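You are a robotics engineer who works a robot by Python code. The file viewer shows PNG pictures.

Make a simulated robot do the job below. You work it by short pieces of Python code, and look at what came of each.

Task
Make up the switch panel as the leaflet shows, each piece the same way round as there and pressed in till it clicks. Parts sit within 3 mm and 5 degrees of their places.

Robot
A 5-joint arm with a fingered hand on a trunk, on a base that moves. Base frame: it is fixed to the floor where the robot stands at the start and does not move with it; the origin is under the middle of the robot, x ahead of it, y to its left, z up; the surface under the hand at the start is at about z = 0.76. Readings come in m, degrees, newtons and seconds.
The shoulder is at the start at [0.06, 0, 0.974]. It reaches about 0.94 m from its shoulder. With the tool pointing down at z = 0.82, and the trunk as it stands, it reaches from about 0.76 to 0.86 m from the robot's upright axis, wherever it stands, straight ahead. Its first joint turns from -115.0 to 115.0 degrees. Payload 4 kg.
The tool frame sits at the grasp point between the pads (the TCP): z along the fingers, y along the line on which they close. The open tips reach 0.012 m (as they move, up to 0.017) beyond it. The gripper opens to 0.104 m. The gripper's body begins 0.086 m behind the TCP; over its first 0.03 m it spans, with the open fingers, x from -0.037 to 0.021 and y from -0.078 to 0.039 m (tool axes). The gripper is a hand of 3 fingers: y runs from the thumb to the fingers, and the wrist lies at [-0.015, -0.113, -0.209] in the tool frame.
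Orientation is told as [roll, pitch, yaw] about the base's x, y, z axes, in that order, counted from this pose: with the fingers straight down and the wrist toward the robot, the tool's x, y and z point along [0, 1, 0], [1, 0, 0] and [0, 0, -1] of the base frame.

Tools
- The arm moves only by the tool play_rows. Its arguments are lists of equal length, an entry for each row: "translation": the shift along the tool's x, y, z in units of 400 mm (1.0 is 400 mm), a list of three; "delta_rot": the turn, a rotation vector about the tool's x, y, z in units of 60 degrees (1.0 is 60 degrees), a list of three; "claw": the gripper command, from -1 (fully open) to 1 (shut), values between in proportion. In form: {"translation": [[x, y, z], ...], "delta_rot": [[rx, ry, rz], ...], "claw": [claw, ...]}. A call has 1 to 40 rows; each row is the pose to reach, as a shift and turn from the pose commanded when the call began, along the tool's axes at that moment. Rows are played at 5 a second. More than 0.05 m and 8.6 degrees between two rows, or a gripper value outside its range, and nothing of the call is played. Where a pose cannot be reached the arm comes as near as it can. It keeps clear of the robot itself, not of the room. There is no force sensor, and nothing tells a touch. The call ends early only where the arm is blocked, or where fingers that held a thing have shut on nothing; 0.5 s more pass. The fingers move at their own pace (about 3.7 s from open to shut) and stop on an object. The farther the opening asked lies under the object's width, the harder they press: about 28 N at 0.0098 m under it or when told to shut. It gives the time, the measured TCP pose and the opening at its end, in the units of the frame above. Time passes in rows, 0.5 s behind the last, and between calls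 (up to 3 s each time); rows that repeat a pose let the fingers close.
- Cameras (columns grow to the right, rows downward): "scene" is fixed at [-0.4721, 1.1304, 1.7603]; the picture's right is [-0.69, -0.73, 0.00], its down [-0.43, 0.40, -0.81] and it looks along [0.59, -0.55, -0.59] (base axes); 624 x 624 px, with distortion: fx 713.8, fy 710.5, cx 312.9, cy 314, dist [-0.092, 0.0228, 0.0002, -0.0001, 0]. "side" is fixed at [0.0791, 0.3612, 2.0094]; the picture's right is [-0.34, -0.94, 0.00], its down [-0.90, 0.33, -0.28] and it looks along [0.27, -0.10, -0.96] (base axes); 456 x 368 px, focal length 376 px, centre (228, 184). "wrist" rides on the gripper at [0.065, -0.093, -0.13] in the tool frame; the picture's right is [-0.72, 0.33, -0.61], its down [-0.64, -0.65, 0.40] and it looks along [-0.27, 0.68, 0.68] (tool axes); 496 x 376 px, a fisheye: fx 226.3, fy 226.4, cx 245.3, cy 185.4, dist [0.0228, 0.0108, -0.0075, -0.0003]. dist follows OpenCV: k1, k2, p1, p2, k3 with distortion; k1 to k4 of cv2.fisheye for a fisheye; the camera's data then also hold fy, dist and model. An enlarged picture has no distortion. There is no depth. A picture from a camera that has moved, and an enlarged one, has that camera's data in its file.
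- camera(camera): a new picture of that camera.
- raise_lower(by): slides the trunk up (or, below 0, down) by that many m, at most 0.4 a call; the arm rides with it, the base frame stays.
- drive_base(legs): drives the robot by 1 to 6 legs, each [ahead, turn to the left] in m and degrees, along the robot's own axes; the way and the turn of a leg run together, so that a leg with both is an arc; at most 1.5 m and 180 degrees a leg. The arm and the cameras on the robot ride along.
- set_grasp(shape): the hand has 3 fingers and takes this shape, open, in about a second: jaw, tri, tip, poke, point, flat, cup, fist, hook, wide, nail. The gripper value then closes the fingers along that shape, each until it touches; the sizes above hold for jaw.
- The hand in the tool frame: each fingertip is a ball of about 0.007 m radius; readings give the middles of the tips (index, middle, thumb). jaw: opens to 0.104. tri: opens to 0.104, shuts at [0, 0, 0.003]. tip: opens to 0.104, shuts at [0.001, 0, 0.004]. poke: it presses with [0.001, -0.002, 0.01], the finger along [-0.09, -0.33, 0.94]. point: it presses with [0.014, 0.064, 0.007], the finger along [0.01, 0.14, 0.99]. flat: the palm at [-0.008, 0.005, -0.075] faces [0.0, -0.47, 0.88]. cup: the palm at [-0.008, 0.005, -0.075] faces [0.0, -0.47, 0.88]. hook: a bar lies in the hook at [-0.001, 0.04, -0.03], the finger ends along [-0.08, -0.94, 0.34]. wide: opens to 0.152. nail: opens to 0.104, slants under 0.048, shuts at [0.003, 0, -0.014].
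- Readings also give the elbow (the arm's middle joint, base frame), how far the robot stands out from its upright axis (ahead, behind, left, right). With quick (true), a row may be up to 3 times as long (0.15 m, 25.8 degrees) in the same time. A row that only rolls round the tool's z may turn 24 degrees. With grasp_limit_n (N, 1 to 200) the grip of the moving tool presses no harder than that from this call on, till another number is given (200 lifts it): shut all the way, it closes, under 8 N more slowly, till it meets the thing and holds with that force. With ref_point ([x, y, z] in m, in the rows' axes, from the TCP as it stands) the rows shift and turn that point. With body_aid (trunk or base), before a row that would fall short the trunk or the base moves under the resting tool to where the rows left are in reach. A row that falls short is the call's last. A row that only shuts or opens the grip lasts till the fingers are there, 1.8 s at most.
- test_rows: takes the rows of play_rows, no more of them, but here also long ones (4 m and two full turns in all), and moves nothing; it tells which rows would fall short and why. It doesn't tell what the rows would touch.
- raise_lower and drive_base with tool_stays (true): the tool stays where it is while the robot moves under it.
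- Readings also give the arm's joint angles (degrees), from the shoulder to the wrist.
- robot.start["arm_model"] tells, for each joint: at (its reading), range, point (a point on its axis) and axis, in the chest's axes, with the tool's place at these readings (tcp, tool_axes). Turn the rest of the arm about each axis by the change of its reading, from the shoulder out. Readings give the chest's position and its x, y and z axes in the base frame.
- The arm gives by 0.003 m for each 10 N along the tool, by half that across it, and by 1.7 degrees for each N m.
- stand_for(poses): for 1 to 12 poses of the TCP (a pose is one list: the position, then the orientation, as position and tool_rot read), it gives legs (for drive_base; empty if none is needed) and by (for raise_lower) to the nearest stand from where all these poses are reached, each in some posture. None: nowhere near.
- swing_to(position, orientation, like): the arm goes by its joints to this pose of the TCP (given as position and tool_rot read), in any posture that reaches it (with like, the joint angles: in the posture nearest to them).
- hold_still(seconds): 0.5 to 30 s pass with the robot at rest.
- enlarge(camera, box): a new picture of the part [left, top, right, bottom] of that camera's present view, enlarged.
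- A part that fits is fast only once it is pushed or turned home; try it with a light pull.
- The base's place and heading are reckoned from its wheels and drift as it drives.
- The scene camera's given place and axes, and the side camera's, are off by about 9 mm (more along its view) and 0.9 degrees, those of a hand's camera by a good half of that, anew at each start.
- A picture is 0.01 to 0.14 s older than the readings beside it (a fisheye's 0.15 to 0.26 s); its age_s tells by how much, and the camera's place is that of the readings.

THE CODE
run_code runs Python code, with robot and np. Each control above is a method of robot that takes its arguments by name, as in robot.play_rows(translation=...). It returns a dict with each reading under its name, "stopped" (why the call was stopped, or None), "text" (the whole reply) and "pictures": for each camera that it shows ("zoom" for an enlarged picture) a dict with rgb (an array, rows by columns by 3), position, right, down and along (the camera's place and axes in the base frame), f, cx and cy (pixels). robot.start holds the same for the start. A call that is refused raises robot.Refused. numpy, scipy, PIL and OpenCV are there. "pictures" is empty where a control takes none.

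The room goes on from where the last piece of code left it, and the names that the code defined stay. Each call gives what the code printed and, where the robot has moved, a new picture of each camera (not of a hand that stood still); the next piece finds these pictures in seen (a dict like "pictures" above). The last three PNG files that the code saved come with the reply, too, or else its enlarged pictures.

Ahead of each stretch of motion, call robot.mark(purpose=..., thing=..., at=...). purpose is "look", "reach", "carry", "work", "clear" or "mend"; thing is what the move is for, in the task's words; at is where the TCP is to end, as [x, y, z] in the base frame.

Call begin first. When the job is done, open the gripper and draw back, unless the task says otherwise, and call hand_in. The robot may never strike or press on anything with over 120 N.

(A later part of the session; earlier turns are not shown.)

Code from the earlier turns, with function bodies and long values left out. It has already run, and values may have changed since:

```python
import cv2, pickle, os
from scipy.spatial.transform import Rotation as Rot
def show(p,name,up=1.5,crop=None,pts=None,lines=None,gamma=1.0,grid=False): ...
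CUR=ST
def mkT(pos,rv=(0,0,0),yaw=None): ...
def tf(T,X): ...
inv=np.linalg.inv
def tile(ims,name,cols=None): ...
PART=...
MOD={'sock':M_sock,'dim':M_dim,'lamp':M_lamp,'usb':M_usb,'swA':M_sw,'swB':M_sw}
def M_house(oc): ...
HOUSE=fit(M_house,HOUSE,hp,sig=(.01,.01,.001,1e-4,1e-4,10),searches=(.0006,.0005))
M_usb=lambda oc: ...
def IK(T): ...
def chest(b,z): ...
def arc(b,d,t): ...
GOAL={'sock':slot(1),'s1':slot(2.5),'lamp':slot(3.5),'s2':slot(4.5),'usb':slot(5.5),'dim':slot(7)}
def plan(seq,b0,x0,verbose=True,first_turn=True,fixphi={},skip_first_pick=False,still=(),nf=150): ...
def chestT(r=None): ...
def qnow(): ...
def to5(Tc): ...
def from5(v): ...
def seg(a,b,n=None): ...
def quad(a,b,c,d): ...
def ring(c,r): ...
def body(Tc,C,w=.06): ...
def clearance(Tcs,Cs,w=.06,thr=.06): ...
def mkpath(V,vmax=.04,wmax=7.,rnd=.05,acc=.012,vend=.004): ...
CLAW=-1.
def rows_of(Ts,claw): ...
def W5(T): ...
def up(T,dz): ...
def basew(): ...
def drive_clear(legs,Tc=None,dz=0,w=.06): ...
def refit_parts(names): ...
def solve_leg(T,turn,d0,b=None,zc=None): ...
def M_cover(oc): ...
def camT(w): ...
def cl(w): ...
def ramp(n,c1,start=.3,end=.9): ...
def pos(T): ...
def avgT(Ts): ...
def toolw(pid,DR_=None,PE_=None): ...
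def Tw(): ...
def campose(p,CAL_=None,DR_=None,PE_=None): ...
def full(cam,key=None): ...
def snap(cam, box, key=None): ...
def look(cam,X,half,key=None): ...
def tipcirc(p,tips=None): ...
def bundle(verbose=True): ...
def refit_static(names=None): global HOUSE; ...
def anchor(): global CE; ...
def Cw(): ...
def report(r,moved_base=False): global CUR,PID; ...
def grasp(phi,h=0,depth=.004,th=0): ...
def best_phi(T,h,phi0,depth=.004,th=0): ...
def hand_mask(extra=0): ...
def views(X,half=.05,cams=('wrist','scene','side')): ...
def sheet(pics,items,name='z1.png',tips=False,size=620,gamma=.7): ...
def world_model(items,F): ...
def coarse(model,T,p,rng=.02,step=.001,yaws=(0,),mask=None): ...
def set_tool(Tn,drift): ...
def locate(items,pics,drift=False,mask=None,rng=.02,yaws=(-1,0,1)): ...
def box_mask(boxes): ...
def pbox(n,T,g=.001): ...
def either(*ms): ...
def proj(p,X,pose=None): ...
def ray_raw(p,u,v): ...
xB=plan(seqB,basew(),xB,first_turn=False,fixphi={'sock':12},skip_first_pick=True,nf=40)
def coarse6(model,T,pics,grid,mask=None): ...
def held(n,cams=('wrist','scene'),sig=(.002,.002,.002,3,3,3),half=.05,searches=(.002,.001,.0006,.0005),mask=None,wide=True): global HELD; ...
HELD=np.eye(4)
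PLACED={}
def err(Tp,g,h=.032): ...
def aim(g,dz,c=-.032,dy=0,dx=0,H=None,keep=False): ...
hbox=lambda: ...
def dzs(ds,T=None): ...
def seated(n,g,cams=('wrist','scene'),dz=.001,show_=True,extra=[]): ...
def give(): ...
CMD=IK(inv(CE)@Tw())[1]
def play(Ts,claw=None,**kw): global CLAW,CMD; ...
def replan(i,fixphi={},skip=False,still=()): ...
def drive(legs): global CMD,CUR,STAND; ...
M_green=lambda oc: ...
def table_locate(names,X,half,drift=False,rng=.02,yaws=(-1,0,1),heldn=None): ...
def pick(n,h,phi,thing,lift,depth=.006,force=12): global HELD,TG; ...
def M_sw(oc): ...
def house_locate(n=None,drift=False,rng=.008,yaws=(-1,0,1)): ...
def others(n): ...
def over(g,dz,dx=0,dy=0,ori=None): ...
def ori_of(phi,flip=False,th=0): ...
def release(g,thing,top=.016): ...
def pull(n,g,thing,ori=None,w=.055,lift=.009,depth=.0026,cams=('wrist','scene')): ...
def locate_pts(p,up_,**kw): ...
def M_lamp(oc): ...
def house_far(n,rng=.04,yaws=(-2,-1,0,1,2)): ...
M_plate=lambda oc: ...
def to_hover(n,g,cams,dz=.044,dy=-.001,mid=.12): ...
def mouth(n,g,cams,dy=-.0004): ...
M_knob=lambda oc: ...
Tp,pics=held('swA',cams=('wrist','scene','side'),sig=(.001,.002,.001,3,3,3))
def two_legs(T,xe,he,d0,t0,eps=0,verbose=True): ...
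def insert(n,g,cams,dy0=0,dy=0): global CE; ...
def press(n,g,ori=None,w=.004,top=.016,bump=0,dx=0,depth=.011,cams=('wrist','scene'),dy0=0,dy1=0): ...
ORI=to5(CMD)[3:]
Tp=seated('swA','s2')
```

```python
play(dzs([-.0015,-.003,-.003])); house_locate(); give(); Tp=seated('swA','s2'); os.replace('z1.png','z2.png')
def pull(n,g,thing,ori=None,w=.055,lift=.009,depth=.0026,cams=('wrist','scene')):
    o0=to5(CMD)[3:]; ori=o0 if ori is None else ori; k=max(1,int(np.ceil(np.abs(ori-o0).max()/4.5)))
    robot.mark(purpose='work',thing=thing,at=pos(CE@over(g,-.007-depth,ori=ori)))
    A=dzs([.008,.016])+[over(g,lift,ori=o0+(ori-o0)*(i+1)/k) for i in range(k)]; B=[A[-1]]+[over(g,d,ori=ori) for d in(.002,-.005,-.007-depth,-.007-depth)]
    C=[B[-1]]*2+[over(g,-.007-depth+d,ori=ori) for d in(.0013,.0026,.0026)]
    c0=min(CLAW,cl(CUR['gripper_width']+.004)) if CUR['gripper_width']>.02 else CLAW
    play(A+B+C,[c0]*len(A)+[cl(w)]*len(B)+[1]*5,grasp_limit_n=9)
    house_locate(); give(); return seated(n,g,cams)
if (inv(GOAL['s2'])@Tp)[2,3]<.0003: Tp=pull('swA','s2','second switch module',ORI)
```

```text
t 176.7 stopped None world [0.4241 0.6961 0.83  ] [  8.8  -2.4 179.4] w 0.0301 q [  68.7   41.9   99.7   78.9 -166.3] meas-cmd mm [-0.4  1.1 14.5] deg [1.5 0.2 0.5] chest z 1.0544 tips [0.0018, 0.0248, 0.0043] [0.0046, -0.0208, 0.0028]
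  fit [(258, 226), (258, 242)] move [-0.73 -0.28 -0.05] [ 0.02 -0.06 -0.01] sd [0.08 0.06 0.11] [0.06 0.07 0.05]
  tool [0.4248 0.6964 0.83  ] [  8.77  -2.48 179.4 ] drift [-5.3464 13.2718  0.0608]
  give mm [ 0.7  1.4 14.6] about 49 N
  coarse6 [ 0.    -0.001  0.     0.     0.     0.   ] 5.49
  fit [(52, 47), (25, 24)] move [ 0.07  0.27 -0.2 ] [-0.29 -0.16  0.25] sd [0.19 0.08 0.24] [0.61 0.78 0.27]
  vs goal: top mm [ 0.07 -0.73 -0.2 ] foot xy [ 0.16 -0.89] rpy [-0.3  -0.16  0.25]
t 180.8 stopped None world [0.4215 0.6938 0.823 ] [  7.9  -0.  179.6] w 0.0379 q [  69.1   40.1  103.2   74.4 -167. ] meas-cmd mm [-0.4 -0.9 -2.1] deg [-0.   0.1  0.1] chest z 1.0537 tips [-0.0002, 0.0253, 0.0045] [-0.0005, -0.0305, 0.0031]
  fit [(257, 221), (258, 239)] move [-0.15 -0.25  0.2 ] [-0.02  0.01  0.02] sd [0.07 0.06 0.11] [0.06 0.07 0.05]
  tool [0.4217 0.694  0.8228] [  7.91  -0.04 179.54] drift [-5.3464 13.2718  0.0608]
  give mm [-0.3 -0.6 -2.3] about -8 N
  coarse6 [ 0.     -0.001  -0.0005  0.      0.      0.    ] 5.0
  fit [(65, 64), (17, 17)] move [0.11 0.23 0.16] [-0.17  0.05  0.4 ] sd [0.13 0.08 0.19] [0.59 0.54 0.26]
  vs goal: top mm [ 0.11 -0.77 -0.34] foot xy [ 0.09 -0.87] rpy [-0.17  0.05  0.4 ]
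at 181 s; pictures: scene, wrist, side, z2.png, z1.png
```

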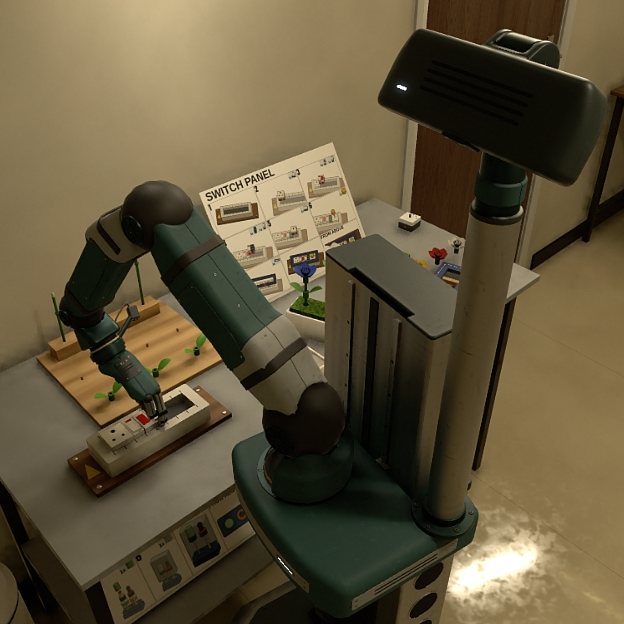

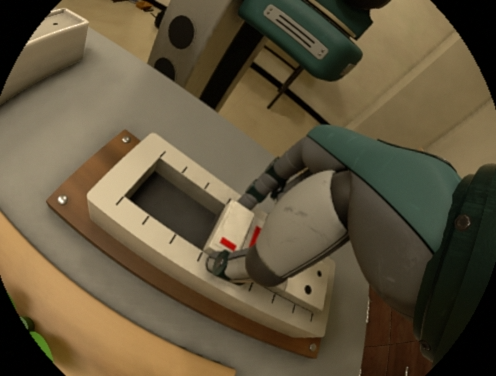

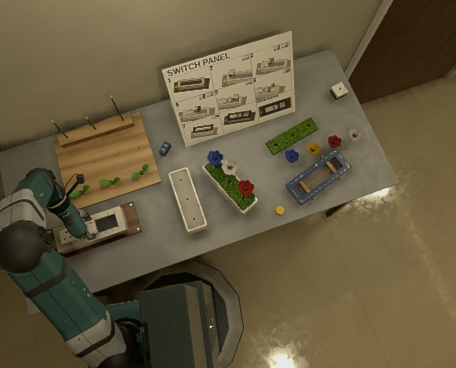

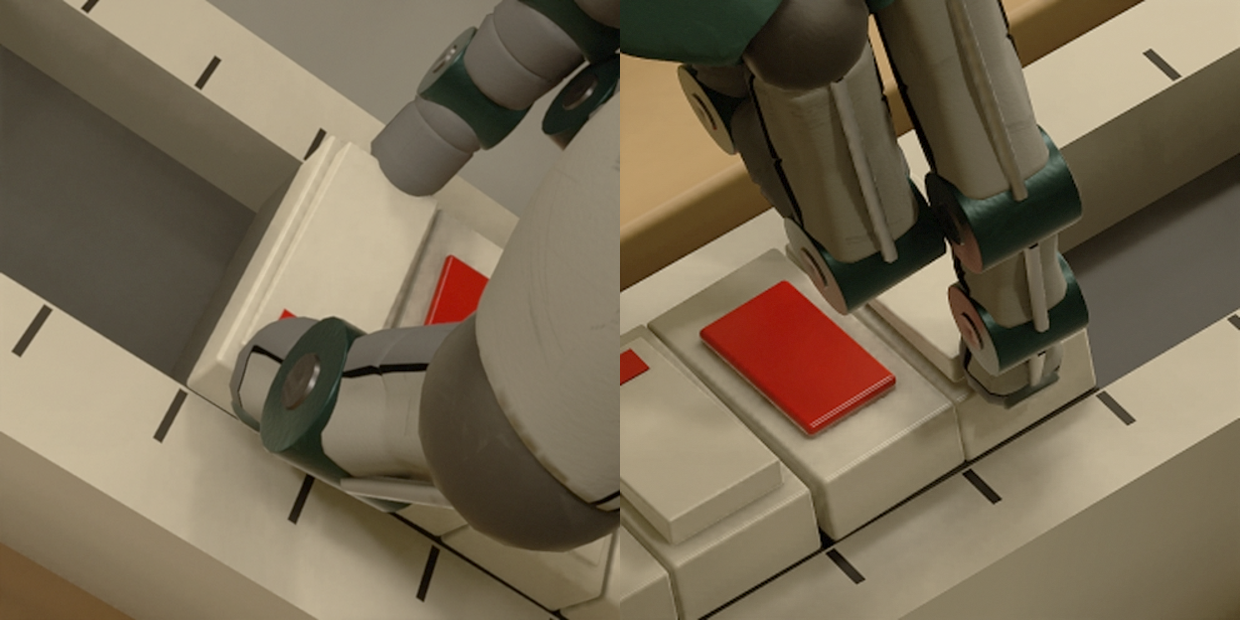

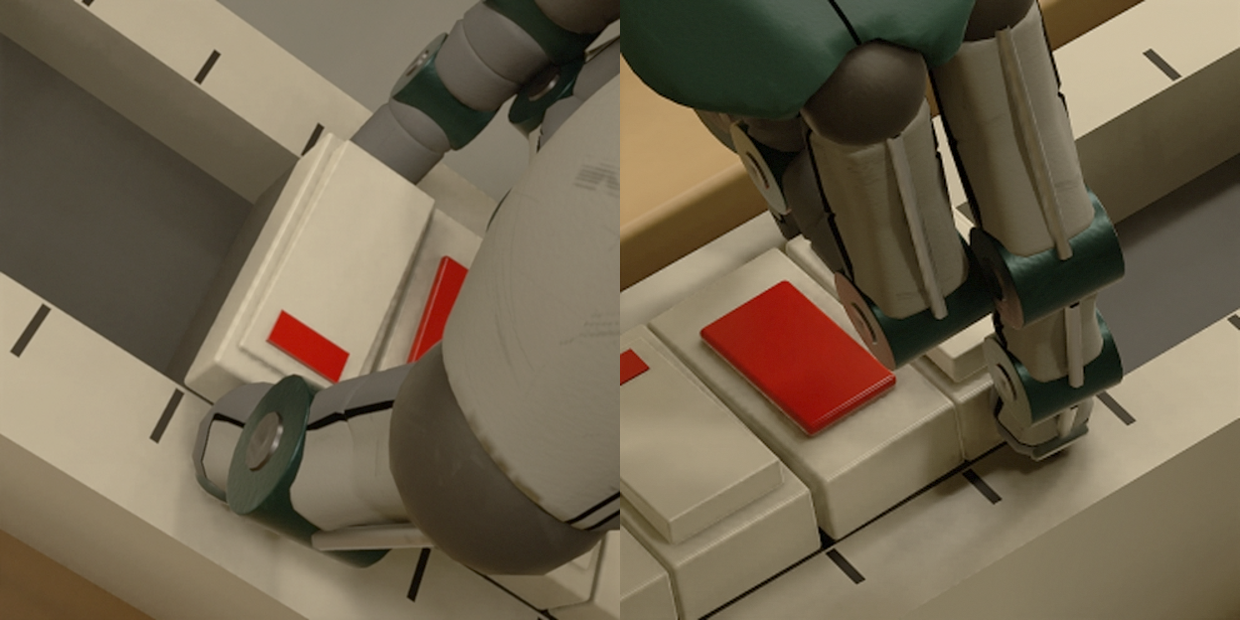

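```python
PLACED['swA']=Tp
phi=best_phi(PART['usb'],0,18); TG=PART['usb']@grasp(phi,0,.006); print(phi,IK(inv(CE)@TG)[0],IK(inv(CE)@TG)[3])
v0=to5(CMD); Tm=up(TG,.13); Tm[:2,3]+=[-.05,.05]; vm=W5(Tm); vm[3:]=W5(TG)[3:]+[5,-12]
Th=up(TG,.045); Th[:2,3]+=[-.003,.004]
Ts=mkpath([v0,v0+[0,0,.08,0,0],vm,W5(Th)],rnd=.05,vend=.002); print(len(Ts)); b,bad=clearance(Ts,[CE]*len(Ts),w=.058); T2_=[from5(W5(up(TG,z))) for z in (.03,.015,0)]; b2,bad2=clearance(T2_,[CE]*3,w=.058)
t=robot.test_rows(**rows_of((Ts+T2_)[-40:],CLAW))['text']; print(t)
B,_,_=body(T2_[-1],CE,.058)
ims=[]
for c in ('scene','side'):
    p=look(c,[.61,.38,.83],.11); o,_=campose(p)
    pts=[(*proj(p,x)[0],r*p['f']/np.linalg.norm(x-o)) for X,r,nm in B if nm in('finger','thumb','palm') for x in X[::2]]
    ims.append(show(p,None,600/p['rgb'].shape[0],pts=pts))
tile(ims,'z1.png')
```

```text
16.976948430310983 [106.2722  45.4604 102.7098  -8.3858  26.7583] 0.491878641248355
40
  clear {'leaflet': (0.029, 'finger'), 'leaves': (0.035, 'thumb')} q [  68.99   23.1   103.     -4.15 -166.95    0.46] [106.07  39.19 110.59  81.06  26.92   0.49] 
  clear {'leaflet': (0.007, 'finger'), 'leaves': (0.031, 'thumb'), 'planter': (0.056, 'thumb')} q [106.27  41.57 102.71  -8.39  26.76   0.49] [106.27  45.46 103.49  -5.28  26.77   0.49] 
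would fall short: row 27, 28, 29, 30, 31, 32, 33, 34, 35, 36, 37, 38, 39, 40 (row 27: the arm can't take that pose from this posture; short by 0.01 m and 349.0 degrees; another posture of the arm reaches the last pose; with body_aid the robot looks for a place from which the rows are in reach)
fingertips at the last pose, as now bent (base frame): [[0.641, 0.362, 0.785], [0.602, 0.367, 0.84], [0.604, 0.403, 0.786]]
at 181 s; pictures: scene, wrist, side, z1.png
```

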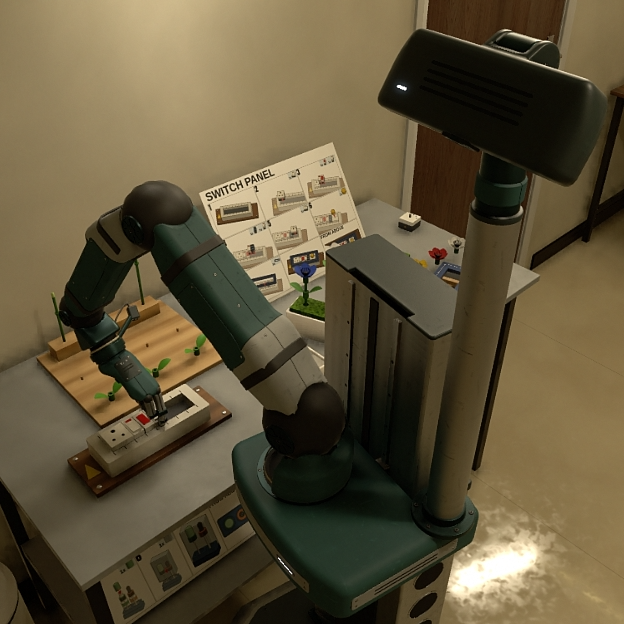

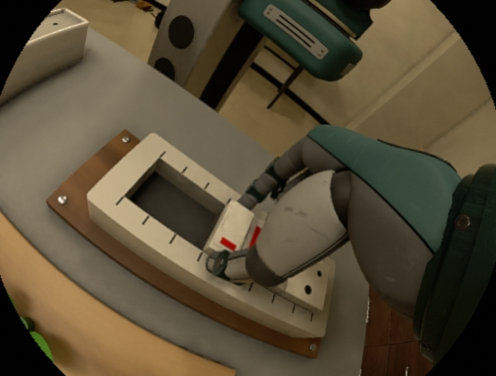

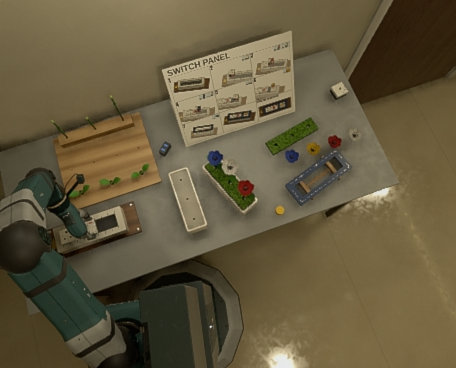

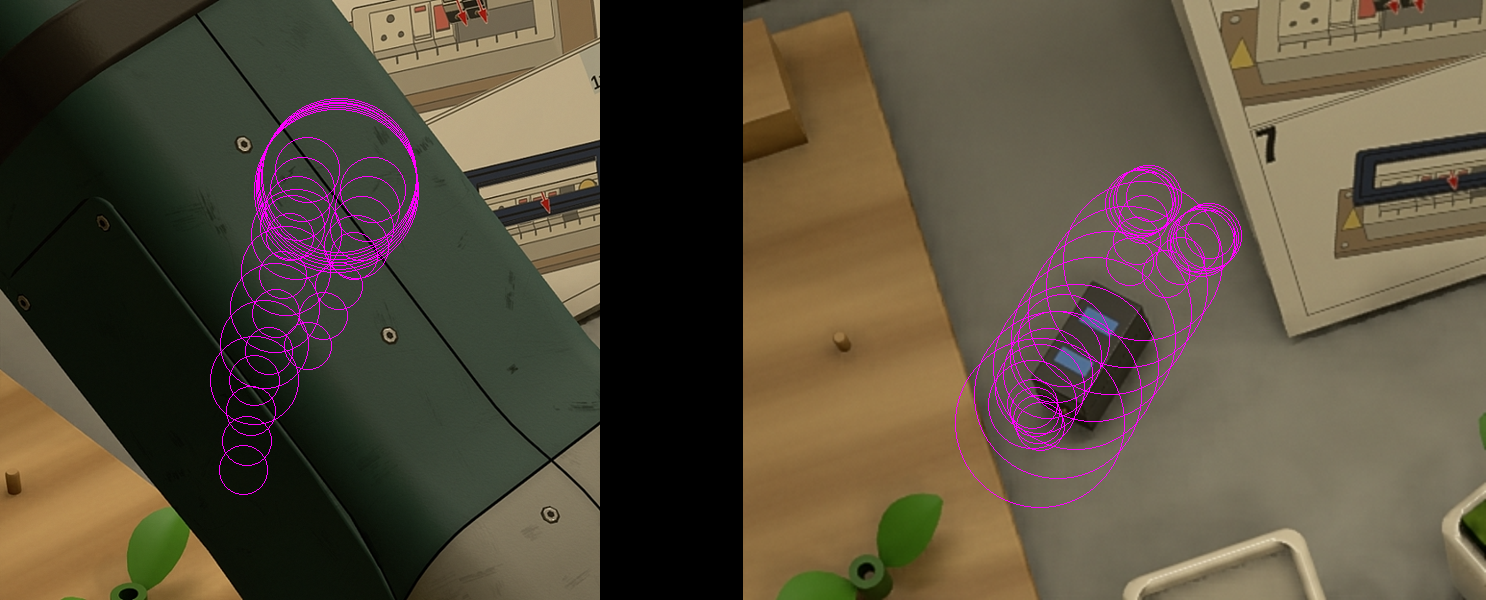

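```python
def rows_of(Ts,claw):
    rel=[inv(CMD)@T for T in Ts]; rv=[]; prev=np.zeros(3)
    for r in rel:
        v=np.degrees(Rot.from_matrix(r[:3,:3]).as_rotvec()); n=np.linalg.norm(v)
        if n>1 and np.linalg.norm(v*(1-360/n)-prev)<np.linalg.norm(v-prev): v=v*(1-360/n)
        rv.append((v/60).tolist()); prev=v
    return dict(translation=[(r[:3,3]/.4).tolist() for r in rel],delta_rot=rv,claw=[float(c) for c in (claw if np.ndim(claw) else [claw]*len(Ts))])
Ts=mkpath([v0,v0+[0,0,.08,0,0],vm,W5(Th)],rnd=.05,vend=.003,wmax=8.1); Ts=[CMD]+Ts+[Ts[-1]]*2; print(len(Ts))
t=robot.test_rows(**rows_of(Ts[:40],CLAW))['text']; print(t); assert t.startswith('every')
robot.mark(purpose='clear',thing='second switch module',at=pos(CE@Ts[4]))
play(Ts[:4],cl(.058))
robot.mark(purpose='reach',thing='USB module',at=pos(TG))
play(Ts[4:])
pw,pa,items=table_locate(['usb'],PART['usb'][:3,3],.06,drift=True,rng=.006,yaws=(0,)); anchor()
sheet([pa,look('side',PART['usb'][:3,3]+[0,-.02,.05],.08),look('scene',PART['usb'][:3,3]+[0,0,.04],.08)],items,tips=True,size=550)
```

```text
39
every row is in reach
fingertips at the last pose, as now bent (base frame): [[0.638, 0.366, 0.83], [0.599, 0.371, 0.885], [0.601, 0.407, 0.831]]
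t 182.7 stopped None world [0.423  0.6913 0.8853] [  8.8   1.  177.9] w 0.0594 q [  69.4   32.5  103.3   81.1 -165.3] meas-cmd mm [-0.2 -0.9  1.5] deg [0.2 0.1 0.2] chest z 1.0538 tips [0.0002, 0.0355, 0.0037] [0.0, -0.0368, 0.0035]
t 189.9 stopped None world [0.6146 0.3993 0.8347] [ 17.1  -0.2 -48.4] w 0.0594 q [106.1  39.  105.   -4.4  27.1] meas-cmd mm [-0.4  0.6  0.8] deg [-0.2  0.   0.1] chest z 1.0538 tips [0.0002, 0.0355, 0.0037] [0.0, -0.0368, 0.0035]
  coarse 1.0 -1.0 0 score 5.43 next 3.16
  fit [(40, 40), (40, 35)] move [-0.42  0.36  0.22] [-0.   -0.01  0.28] sd [0.13 0.19 0.35] [0.08 0.08 0.29]
  tool [0.614  0.3999 0.8345] [ 17.11  -0.17 -48.64] drift [-7.7701 16.9026 -0.2146]
at 190 s; pictures: scene, wrist, side, z1.png
```

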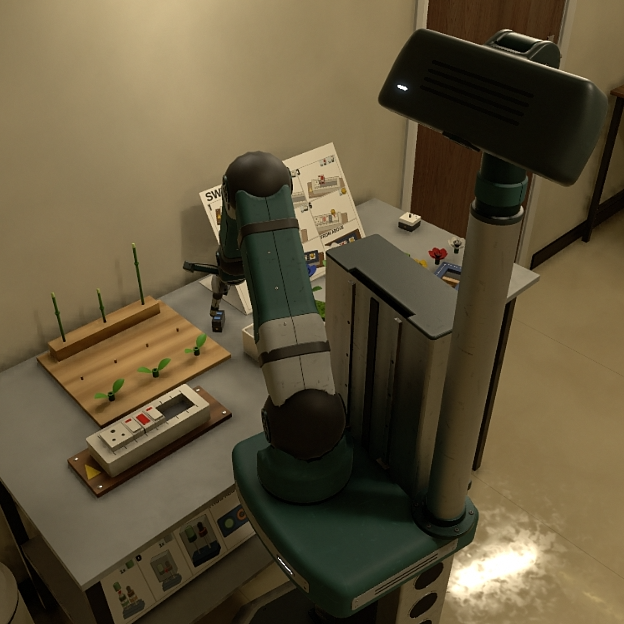

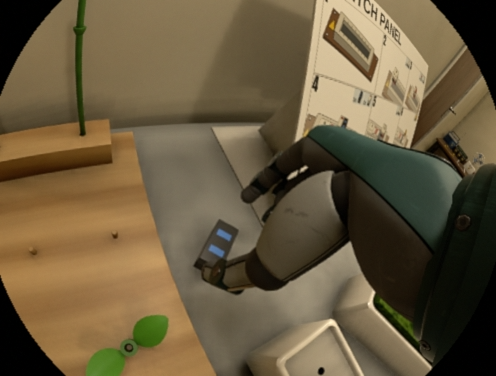

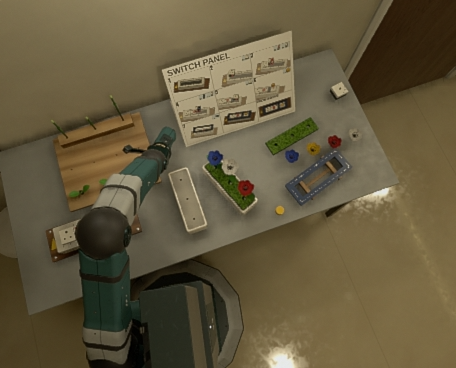

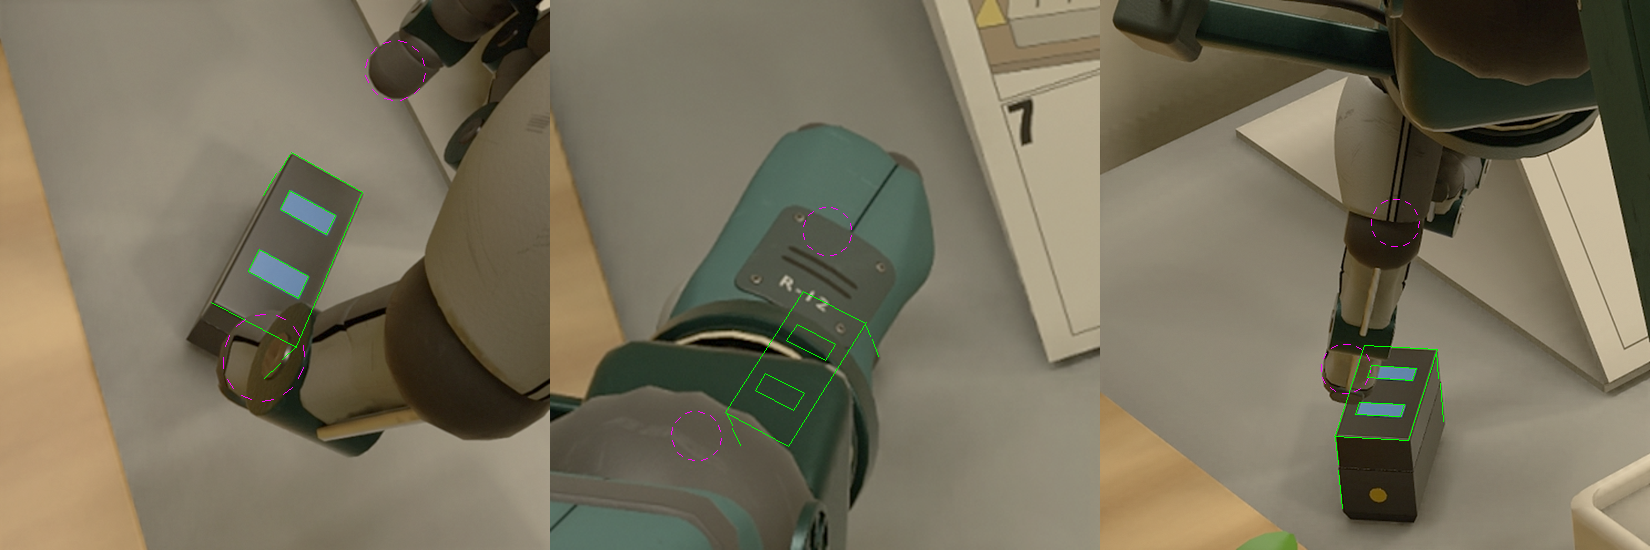

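```python
PLACED['swA']=seated('swA','s2',('scene',),show_=False) if False else PLACED['swA']
phi=pick('usb',0,phi,'USB module',0); assert .034<CUR['gripper_width']<.046
v0=to5(CMD); Tm=up(TG,.08); Tm[:2,3]+=[-.008,.008]; leg=solve_leg(GOAL['usb']@inv(HELD),0,-.18); Cn=chest(arc(basew(),*leg),CE[2,3])
Tm2=up(TG,.13); Tm2[:2,3]+=[-.08,.12]; vm2=W5(Tm2); vm2[3:]=v0[3:]
Ts=mkpath([v0,W5(Tm),vm2,to5(inv(Cn)@up(GOAL['usb']@inv(HELD),.09))],rnd=.08); b,bad=clearance(Ts,[CE]*len(Ts),thr=.1,w=.045); assert not bad
t=robot.test_rows(**rows_of(Ts,CLAW))['text']; assert t.startswith('every'),t
robot.mark(purpose='carry',thing='USB module',at=pos(GOAL['usb']@inv(HELD)))
play(Ts+[Ts[-1]])
house_far('usb',rng=.008,yaws=(0,))
Tp,pics=held('usb',cams=('wrist','scene'),sig=(.001,.002,.001,3,3,3)); sheet(pics,[(M_usb,Tp)],size=500)
x=replan(4,{'usb':phi},True); print(xB[25:].round(2))
```

```text
phi 16.536648485688616
  clear {'leaflet': (0.007, 'finger'), 'leaves': (0.031, 'thumb'), 'planter': (0.055, 'thumb')} q [106.14  40.13 102.1   -7.64  26.19   0.49] [106.3   45.68 104.15  -4.37  26.69   0.49] 
t 192.7 stopped None world [0.6178 0.394  0.7885] [ 16.3   0.1 -48.3] w 0.0392 q [106.4  45.7 102.   -7.5  26.2] meas-cmd mm [-0.1 -0.7 -0.4] deg [ 0.1 -0.2 -0. ] chest z 1.0538 tips [-0.0001, 0.0252, 0.0045] [0.0, -0.0295, 0.0028]
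  leg -0.173 0 -> [ 0.0073  0.4289 78.6211] e,dist,q1 [-0.     0.313 58.129] pen [0 0 0 0]
  clear {'flowers': (0.089, 'wrist'), 'planter': (0.061, 'thumb'), 'leaves': (0.039, 'thumb'), 'leaflet': (0.014, 'finger')} q [ 58.12   7.22 102.59  -7.34  26.21   0.31] [106.27  44.54 139.98  -1.45  26.37   0.49] 
t 196.9 stopped None world [0.4593 0.8403 0.9103] [16.7 -0.2 -0.2] w 0.0378 q [ 58.1   8.6 138.8  -7.6  26.4] meas-cmd mm [0.8 0.3 0. ] deg [-0.1  0.2 -0.1] chest z 1.0538 tips [-0.0001, 0.0252, 0.0045] [0.0, -0.0295, 0.0028]
  coarse 4.0 4.0 0 score 3.76 next 2.61
Traceback (most recent call last):
  File "code78", line 10, in <module>
    house_far('usb',rng=.008,yaws=(0,))
    ~~~~~~~~~^^^^^^^^^^^^^^^^^^^^^^^^^^
  File "code60", line 9, in house_far
    locate(items,[pw,pa],drift=True,rng=.002,yaws=(-.5,0,.5),mask=m); anchor(); print(basew()); overlay(pa,items,'z2.png',1.2)
    ~~~~~~^^^^^^^^^^^^^^^^^^^^^^^^^^^^^^^^^^^^^^^^^^^^^^^^^^^^^^^^^^
  File "code28", line 35, in locate
    if drift: T=coarse(m,F,pics[0],rng=rng,yaws=yaws,mask=mask)
                ~~~~~~^^^^^^^^^^^^^^^^^^^^^^^^^^^^^^^^^^^^^^^^^
  File "code28", line 27, in coarse
    s,dx,dy,yw=max(out); s2=max([o for o in out if np.hypot(o[1]-dx,o[2]-dy)>.004])[0]
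                            ~~~^^^^^^^^^^^^^^^^^^^^^^^^^^^^^^^^^^^^^^^^^^^^^^^^^^^^
ValueError: max() iterable argument is empty
at 197 s; pictures: scene, wrist, side, 444_zoom.png
```

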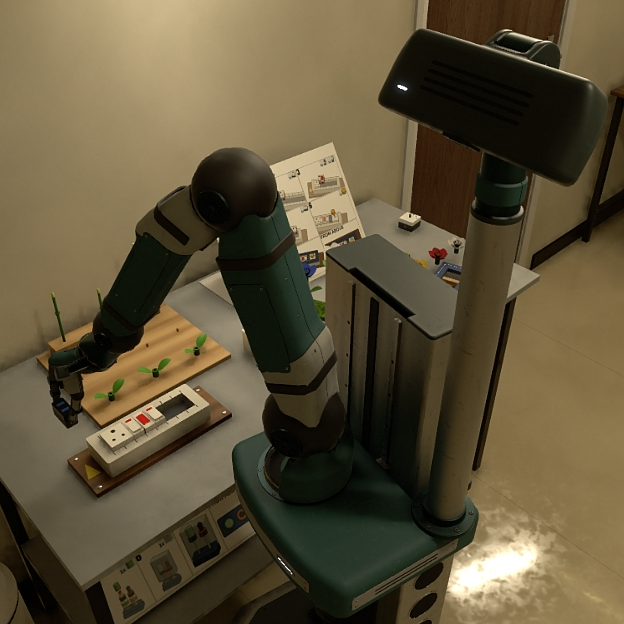

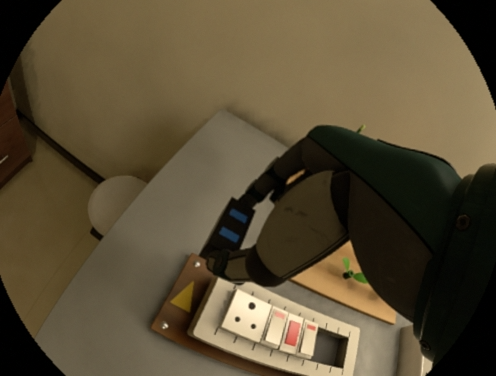

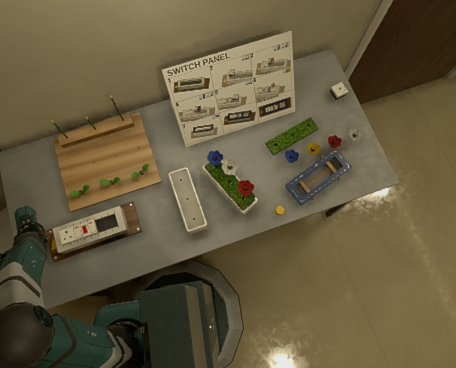

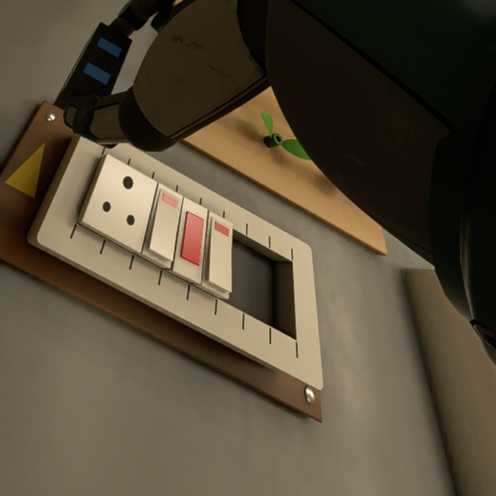

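```python
def house_far(n,rng=.04,yaws=(-2,-1,0,1,2)):
    pw=full('wrist'); pa=look('wrist',HOUSE[:3,3],.13)
    items=[(M_house,HOUSE),(M_plate,HOUSE)]+[(MOD[k],T) for k,T in PLACED.items()]
    m=either(hand_mask(),box_mask(([pbox(n,Tw()@HELD,.003)] if n else [])+[pbox(k,T,-.001) for k,T in PLACED.items()]),box_mask([(HOUSE,np.array([.0413,.1113,.019]),np.array([0,0,-.02]))]))
    F=mkT(HOUSE[:3,3]); T=coarse(world_model(items,F),F,pw,rng=rng,step=.002,yaws=yaws,mask=m); set_tool(F@inv(T)@Tw(),True)
    locate(items,[pw,pa],drift=True,rng=.003,yaws=(-.5,0,.5),mask=m); anchor(); print(basew()); return pa,items
house_far('usb',rng=.008,yaws=(0,))
Tp,pics=held('usb',cams=('wrist','scene'),sig=(.001,.002,.001,3,3,3)); sheet(pics,[(M_usb,Tp)],size=500,gamma=.5)
PLACED['swA']=seated('swA','s2',('scene','side'),show_=False)
x=replan(4,{'usb':phi},True); print(xB[25:].round(2))
for turn in (-5,0,5,10):
    l=solve_leg(GOAL['usb']@inv(HELD),turn,-.18); e2=arc(basew(),*l); l=solve_leg(PART['dim']@grasp(37),61-e2[2],-.15,b=e2)
```

```text
coarse 0.0 0.0 0 score 3.66 next 2.59
  coarse 0.0 0.0 0 score 3.75 next 2.75
  fit [(741, 561), (783, 696)] move [ 0.47 -1.76 -1.08] [ 0.23 -0.05 -0.41] sd [0.15 0.1  0.24] [0.05 0.07 0.04]
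  tool [0.4548 0.838  0.9114] [16.44 -0.19  0.25] drift [-6.3682 11.3562  0.1937]
[ 0.0397  0.5939 79.0702]
  coarse6 [ 0.001  0.002  0.     0.     0.    -2.   ] 5.08
  fit [(23, 21), (60, 60)] move [-1.31  0.27  1.4 ] [0.32 0.14 1.98] sd [0.18 0.08 0.2 ] [0.4  0.23 0.26]
  part pos [0.4535 0.8419 0.9153] rpy [ 0.22 -0.06  0.23] | in hand pos [ 0.0048 -0.0013 -0.0026] rpy [163.78  -0.12  90.06]
  coarse6 [ 0.    -0.001  0.     0.     0.     0.   ] 6.38
  fit [(78, 76), (100, 91)] move [ 0.02  0.17 -0.12] [0.03 0.01 0.62] sd [0.08 0.05 0.12] [0.45 0.29 0.18]
  vs goal: top mm [ 0.02 -0.83 -0.12] foot xy [ 0.01 -0.81] rpy [0.03 0.01 0.62]
  plan usb [ 0.02  20.797 -0.164 10.136 16.548] [ -0.21  -28.512  -0.034   6.129  35.025]
[  -0.21  -28.51   -0.03    6.13   35.03   -0.28    7.56    0.07    6.11    0.     -0.22    4.76    0.92   -1.32   -5.99    0.33 -107.75]
  leg -0.168 -5 -> [ 0.0006  0.4302 74.0702] e,dist,q1 [ 0.     0.314 53.965] pen [0 0 0 0]
  leg -0.203 -13.070238155751596 -> [-0.0767  0.2434 61.    ] e,dist,q1 [ -0.      0.71  104.044] pen [0 0 0 0]
  leg -0.167 0 -> [ 0.008   0.4299 79.0702] e,dist,q1 [ 0.     0.312 58.965] pen [0 0 0 0]
  leg -0.212 -18.070238155751596 -> [-0.064   0.2316 61.    ] e,dist,q1 [  0.      0.693 104.044] pen [0 0 0 0]
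  leg -0.166 5 -> [ 0.0154  0.4299 84.0702] e,dist,q1 [ 0.     0.31  63.965] pen [0 0 0 0]
  leg -0.222 -23.070238155751596 -> [-0.0509  0.2193 61.    ] e,dist,q1 [  0.      0.675 104.044] pen [0 0 0 0]
  leg -0.165 10 -> [ 0.0227  0.4303 89.0702] e,dist,q1 [ 0.     0.307 68.965] pen [0 0 0 0]
  leg -0.234 -28.070238155751596 -> [-0.0372  0.2065 61.    ] e,dist,q1 [ -0.      0.656 104.044] pen [0 0 0 0]
at 197 s; pictures: z1.png
```

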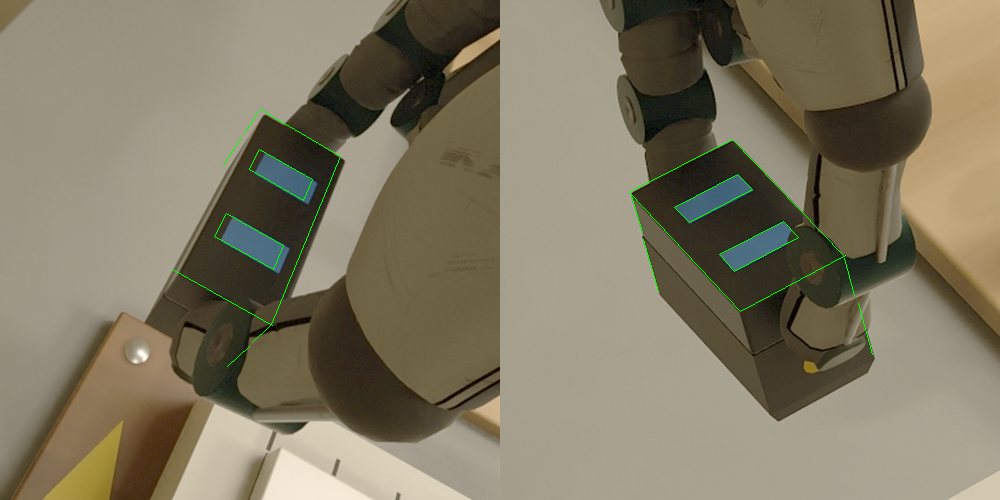

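```python
HELD[:3,3]+=[-.0015,0,.0005]
leg=solve_leg(GOAL['usb']@inv(HELD),7,-.17); b,_=drive_clear([leg],w=.045); assert all(v[0]>.04 for v in b.values())
drive([leg]); house_far('usb',rng=.014,yaws=(-1,0,1)); print(IK(inv(CE)@GOAL['usb']@inv(HELD))[::2])
to_hover('usb','usb',('wrist','scene'),mid=.065)
```

```text
leg -0.164 7 -> [ 0.0185  0.4314 86.0702] e,dist,q1 [ 0.     0.308 65.965] pen [0 0 0 0]
  ends [ 0.0185  0.4314 86.0702]
  clear {} q [ 58.12   8.53 138.73  -7.29  26.27   0.31] [ 58.12   8.53 138.73  -7.29  26.27   0.31] 
  FK-CMD [ 0.5 -0.4  0. ]
t 198.4 stopped None world [0.4    0.7315 0.9089] [16.4  0.1  7.5] w 0.0378 q [ 58.1   8.6 138.6  -7.2  26.4] meas-cmd mm [-0. -0. -0.] deg [-0. -0. -0.] chest z 1.0543 tips [-0.0001, 0.0252, 0.0045] [0.0, -0.0295, 0.0028]
base [ 0.0196  0.4373 86.2777] [0.0263, 0.4264, 86.1]
  coarse 0.0 4.0 1 score 4.14 next 2.35
  coarse 0.0 0.0 -0.5 score 4.32 next 1.81
  fit [(507, 444), (499, 455)] move [ 0.41 -0.01 -1.45] [-0.    0.02 -0.34] sd [0.16 0.17 0.18] [0.07 0.08 0.06]
  tool [0.4    0.7279 0.9103] [16.44  0.1   7.3 ] drift [-8.3631  8.8765  0.0366]
[ 0.0187  0.4347 86.1206]
(array([ 66.3587,  24.7059, 140.1289, -24.9897,  25.5177]), np.float64(0.28524013509549057))
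  clear {} q [ 59.04   8.87 139.02 -16.99  25.44   0.3 ] [ 66.47  16.16 140.68  -7.94  26.19   0.31] 
t 200.0 stopped None world [0.4234 0.6684 0.8607] [16.3 -0.1 -0.6] w 0.0378 q [ 66.3  16.3 140.7 -17.1  25.8] meas-cmd mm [-0.7  0.2 -1.9] deg [0.1 0.3 0.2] chest z 1.0548 tips [-0.0001, 0.0252, 0.0045] [0.0, -0.0295, 0.0028]
  coarse -1.0 -3.0 0 score 3.59 next 2.72
  fit [(222, 161), (207, 173)] move [ 0.78  0.24 -0.54] [-0.01  0.02 -0.2 ] sd [0.11 0.11 0.2 ] [0.07 0.07 0.06]
  tool [0.4236 0.6711 0.8613] [16.28 -0.1  -0.4 ] drift [-5.8238 10.1157  0.2391]
  coarse6 [0.001 0.    0.    0.    0.    0.   ] 5.89
  fit [(43, 33), (64, 64)] move [-1.07  0.04  0.91] [-0.27  0.03  0.08] sd [0.14 0.07 0.16] [0.35 0.23 0.22]
  part pos [0.4222 0.6738 0.8651] rpy [-0.21  0.06 -0.34] | in hand pos [ 0.0036 -0.0014 -0.003 ] rpy [163.51  -0.17  89.99]
  vs goal: top mm [-0.62  2.16 43.52] foot xy [-0.65  2.04] rpy [-0.21  0.06 -0.14]
at 200 s; pictures: scene, wrist, side, z1.png
```

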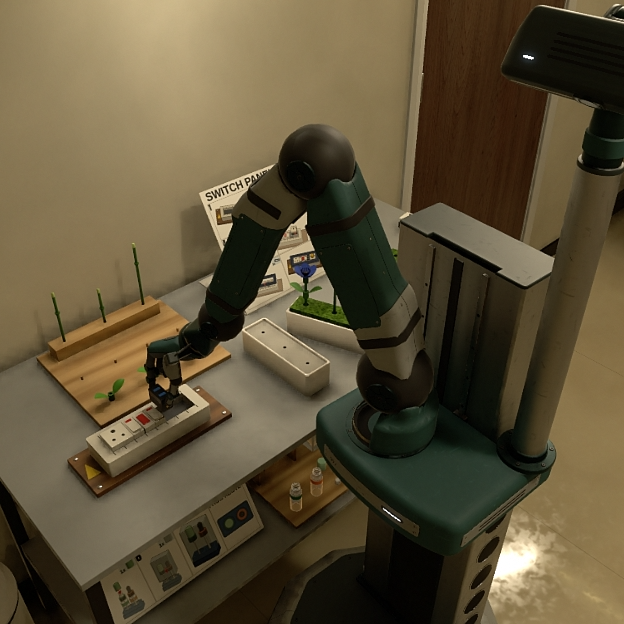

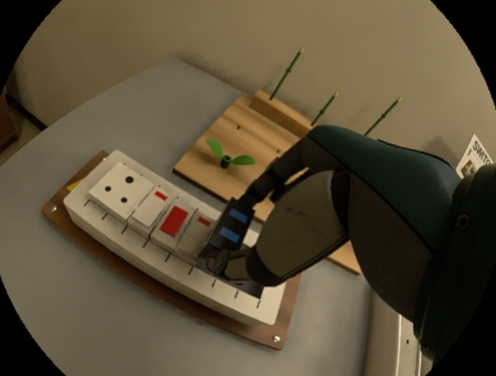

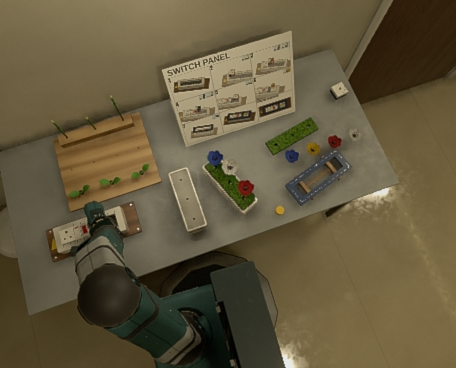

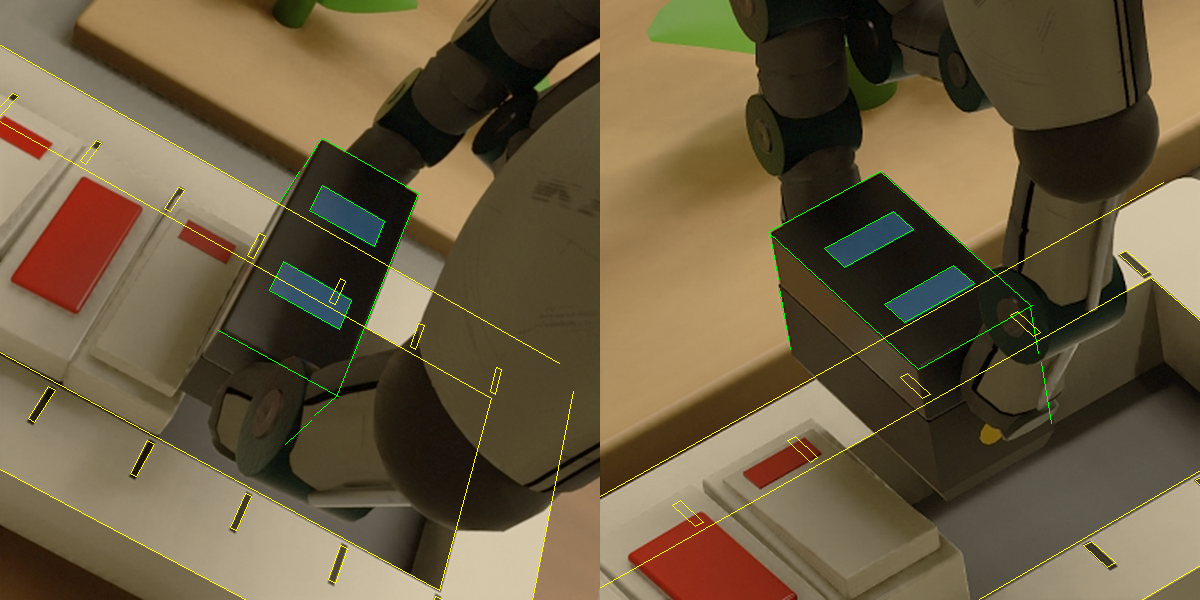

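```python
if mouth('usb','usb',('wrist','scene'),dy=-.0012): insert('usb','usb',('wrist','scene'),-.0004,.0009)
```

```text
t 201.7 stopped None world [0.4235 0.6662 0.8409] [16.  -0.4 -0.4] w 0.0378 q [ 66.8  20.  141.  -21.2  25.1] meas-cmd mm [-0.6 -1.7  0.2] deg [-0.1 -0.2 -0.2] chest z 1.0548 tips [0.0014, 0.0243, 0.0042] [-0.001, -0.0293, 0.0035]
  fit [(223, 160), (201, 168)] move [-0.43 -0.08 -0.38] [-0.    0.04  0.01] sd [0.1  0.09 0.19] [0.07 0.07 0.06]
  tool [0.4239 0.6663 0.8413] [15.97 -0.43 -0.42] drift [-5.8238 10.1157  0.2391]
  give mm [-0.2 -1.6  0.6] about 2 N
  fit [(42, 34), (64, 64)] move [ 0.25 -0.42 -0.63] [-0.18 -0.62  1.41] sd [0.14 0.07 0.16] [0.34 0.23 0.21]
  part pos [0.4228 0.6686 0.8446] rpy [-0.71 -0.87  1.05] | in hand pos [ 0.003  -0.0011 -0.0025] rpy [163.33   0.03  88.47]
  vs goal: top mm [-0.03 -3.05 22.93] foot xy [ 0.46 -3.43] rpy [-0.71 -0.87  1.25]
at 202 s; pictures: scene, wrist, side, z1.png
```

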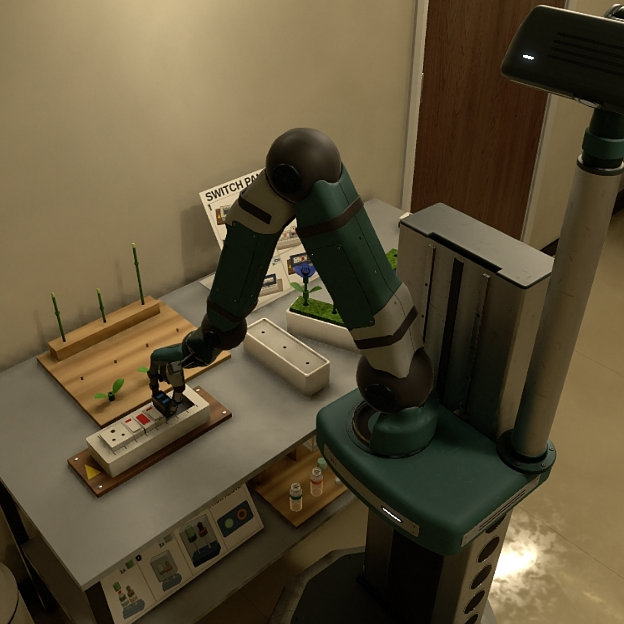

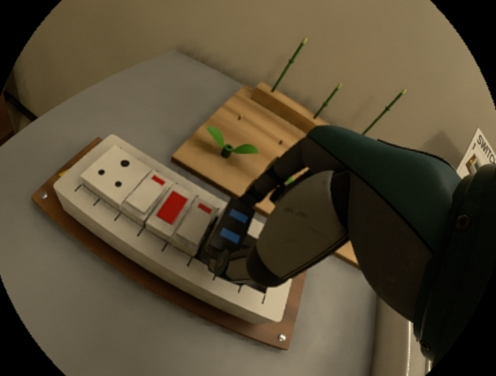

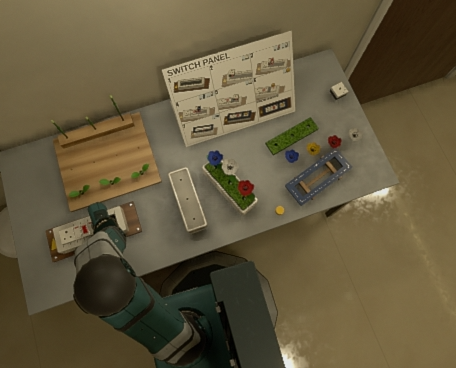

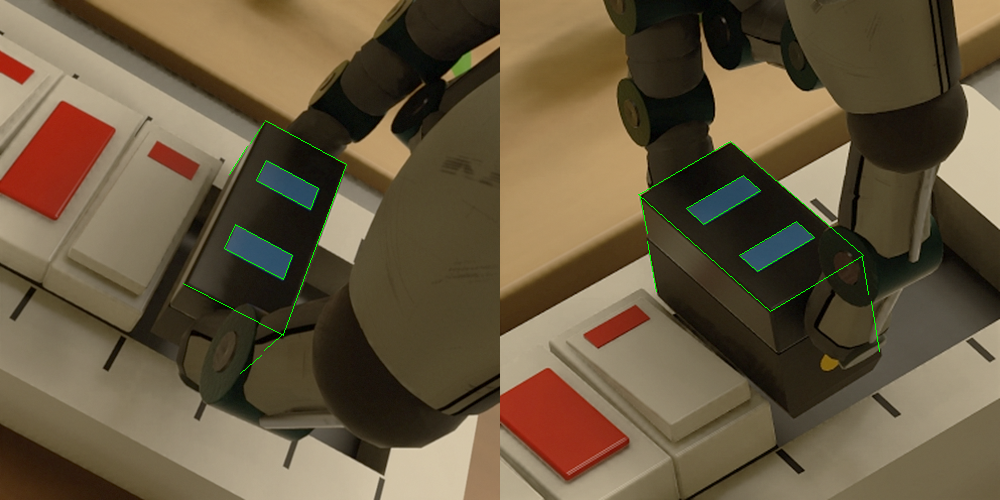

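```python
anchor()
Ts=[from5(aim('usb',d,dy=y)) for d,y in[(.0228,-.002),(.0222,-.0008),(.0215,-.0002)]]; play(Ts+[Ts[-1]]); house_locate('usb'); give()
Tp,pics=held('usb',('wrist','scene'),sig=(.001,.001,.001,2,1,2),mask=others('usb'),wide=False); err(Tp,'usb')
E=inv(GOAL['usb'])@Tp
if np.abs(tf(E,[0,0,-.032])[:2]).max()<.0018: insert('usb','usb',('wrist','scene'),0,.0008)
```

```text
t 202.8 stopped None world [0.424  0.6693 0.8398] [16.9  0.6 -1.6] w 0.0378 q [ 66.5  20.5 140.3 -20.4  27.2] meas-cmd mm [0.2 0.2 0. ] deg [0.  0.1 0.1] chest z 1.0548 tips [0.0014, 0.0243, 0.0042] [-0.0014, -0.0288, 0.0022]
  fit [(223, 165), (206, 169)] move [-0.43 -0.45 -0.78] [-0.03  0.03  0.05] sd [0.09 0.09 0.19] [0.07 0.07 0.05]
  tool [0.4245 0.6697 0.8406] [16.96  0.57 -1.69] drift [-5.8238 10.1157  0.2391]
  give mm [0.6 0.6 0.8] about 3 N
  fit [(40, 24), (63, 60)] move [ 0.71  0.17 -1.07] [-2.46 -0.13  0.49] sd [0.15 0.08 0.18] [0.4  0.24 0.22]
  part pos [0.4242 0.6721 0.8428] rpy [-2.16 -0.02  0.26] | in hand pos [ 0.0029 -0.0004 -0.0014] rpy [160.88   0.    87.96]
  vs goal: top mm [ 1.35  0.49 21.22] foot xy [ 1.37 -0.72] rpy [-2.16 -0.02  0.46]
t 204.7 stopped None world [0.4239 0.6709 0.8244] [16.9  0.5 -1.5] w 0.0378 q [ 66.4  23.6 140.2 -23.5  27.2] meas-cmd mm [0.8 0.1 2.6] deg [-0.  -0.1 -0.1] chest z 1.055 tips [-0.0014, 0.025, 0.0029] [-0.0014, -0.0288, 0.0022]
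  fit [(207, 152), (191, 145)] move [0.45 0.3  0.28] [0.01 0.02 0.1 ] sd [0.11 0.08 0.18] [0.07 0.07 0.07]
  tool [0.4234 0.6706 0.8242] [16.92  0.52 -1.56] drift [-5.8238 10.1157  0.2391]
  give mm [ 0.3 -0.2  2.3] about 8 N
  fit [(37, 32), (59, 59)] move [ 0.26 -1.63  0.97] [ 1.59  0.43 -0.57] sd [0.15 0.07 0.18] [0.51 0.24 0.23]
  part pos [0.4234 0.6714 0.8274] rpy [-0.6   0.34 -0.19] | in hand pos [ 0.0017 -0.0001 -0.0029] rpy [162.47  -0.23  88.64]
  vs goal: top mm [ 0.58 -0.25  5.79] foot xy [ 0.39 -0.58] rpy [-0.6   0.34  0.01]
at 205 s; pictures: scene, wrist, side, z1.png
```

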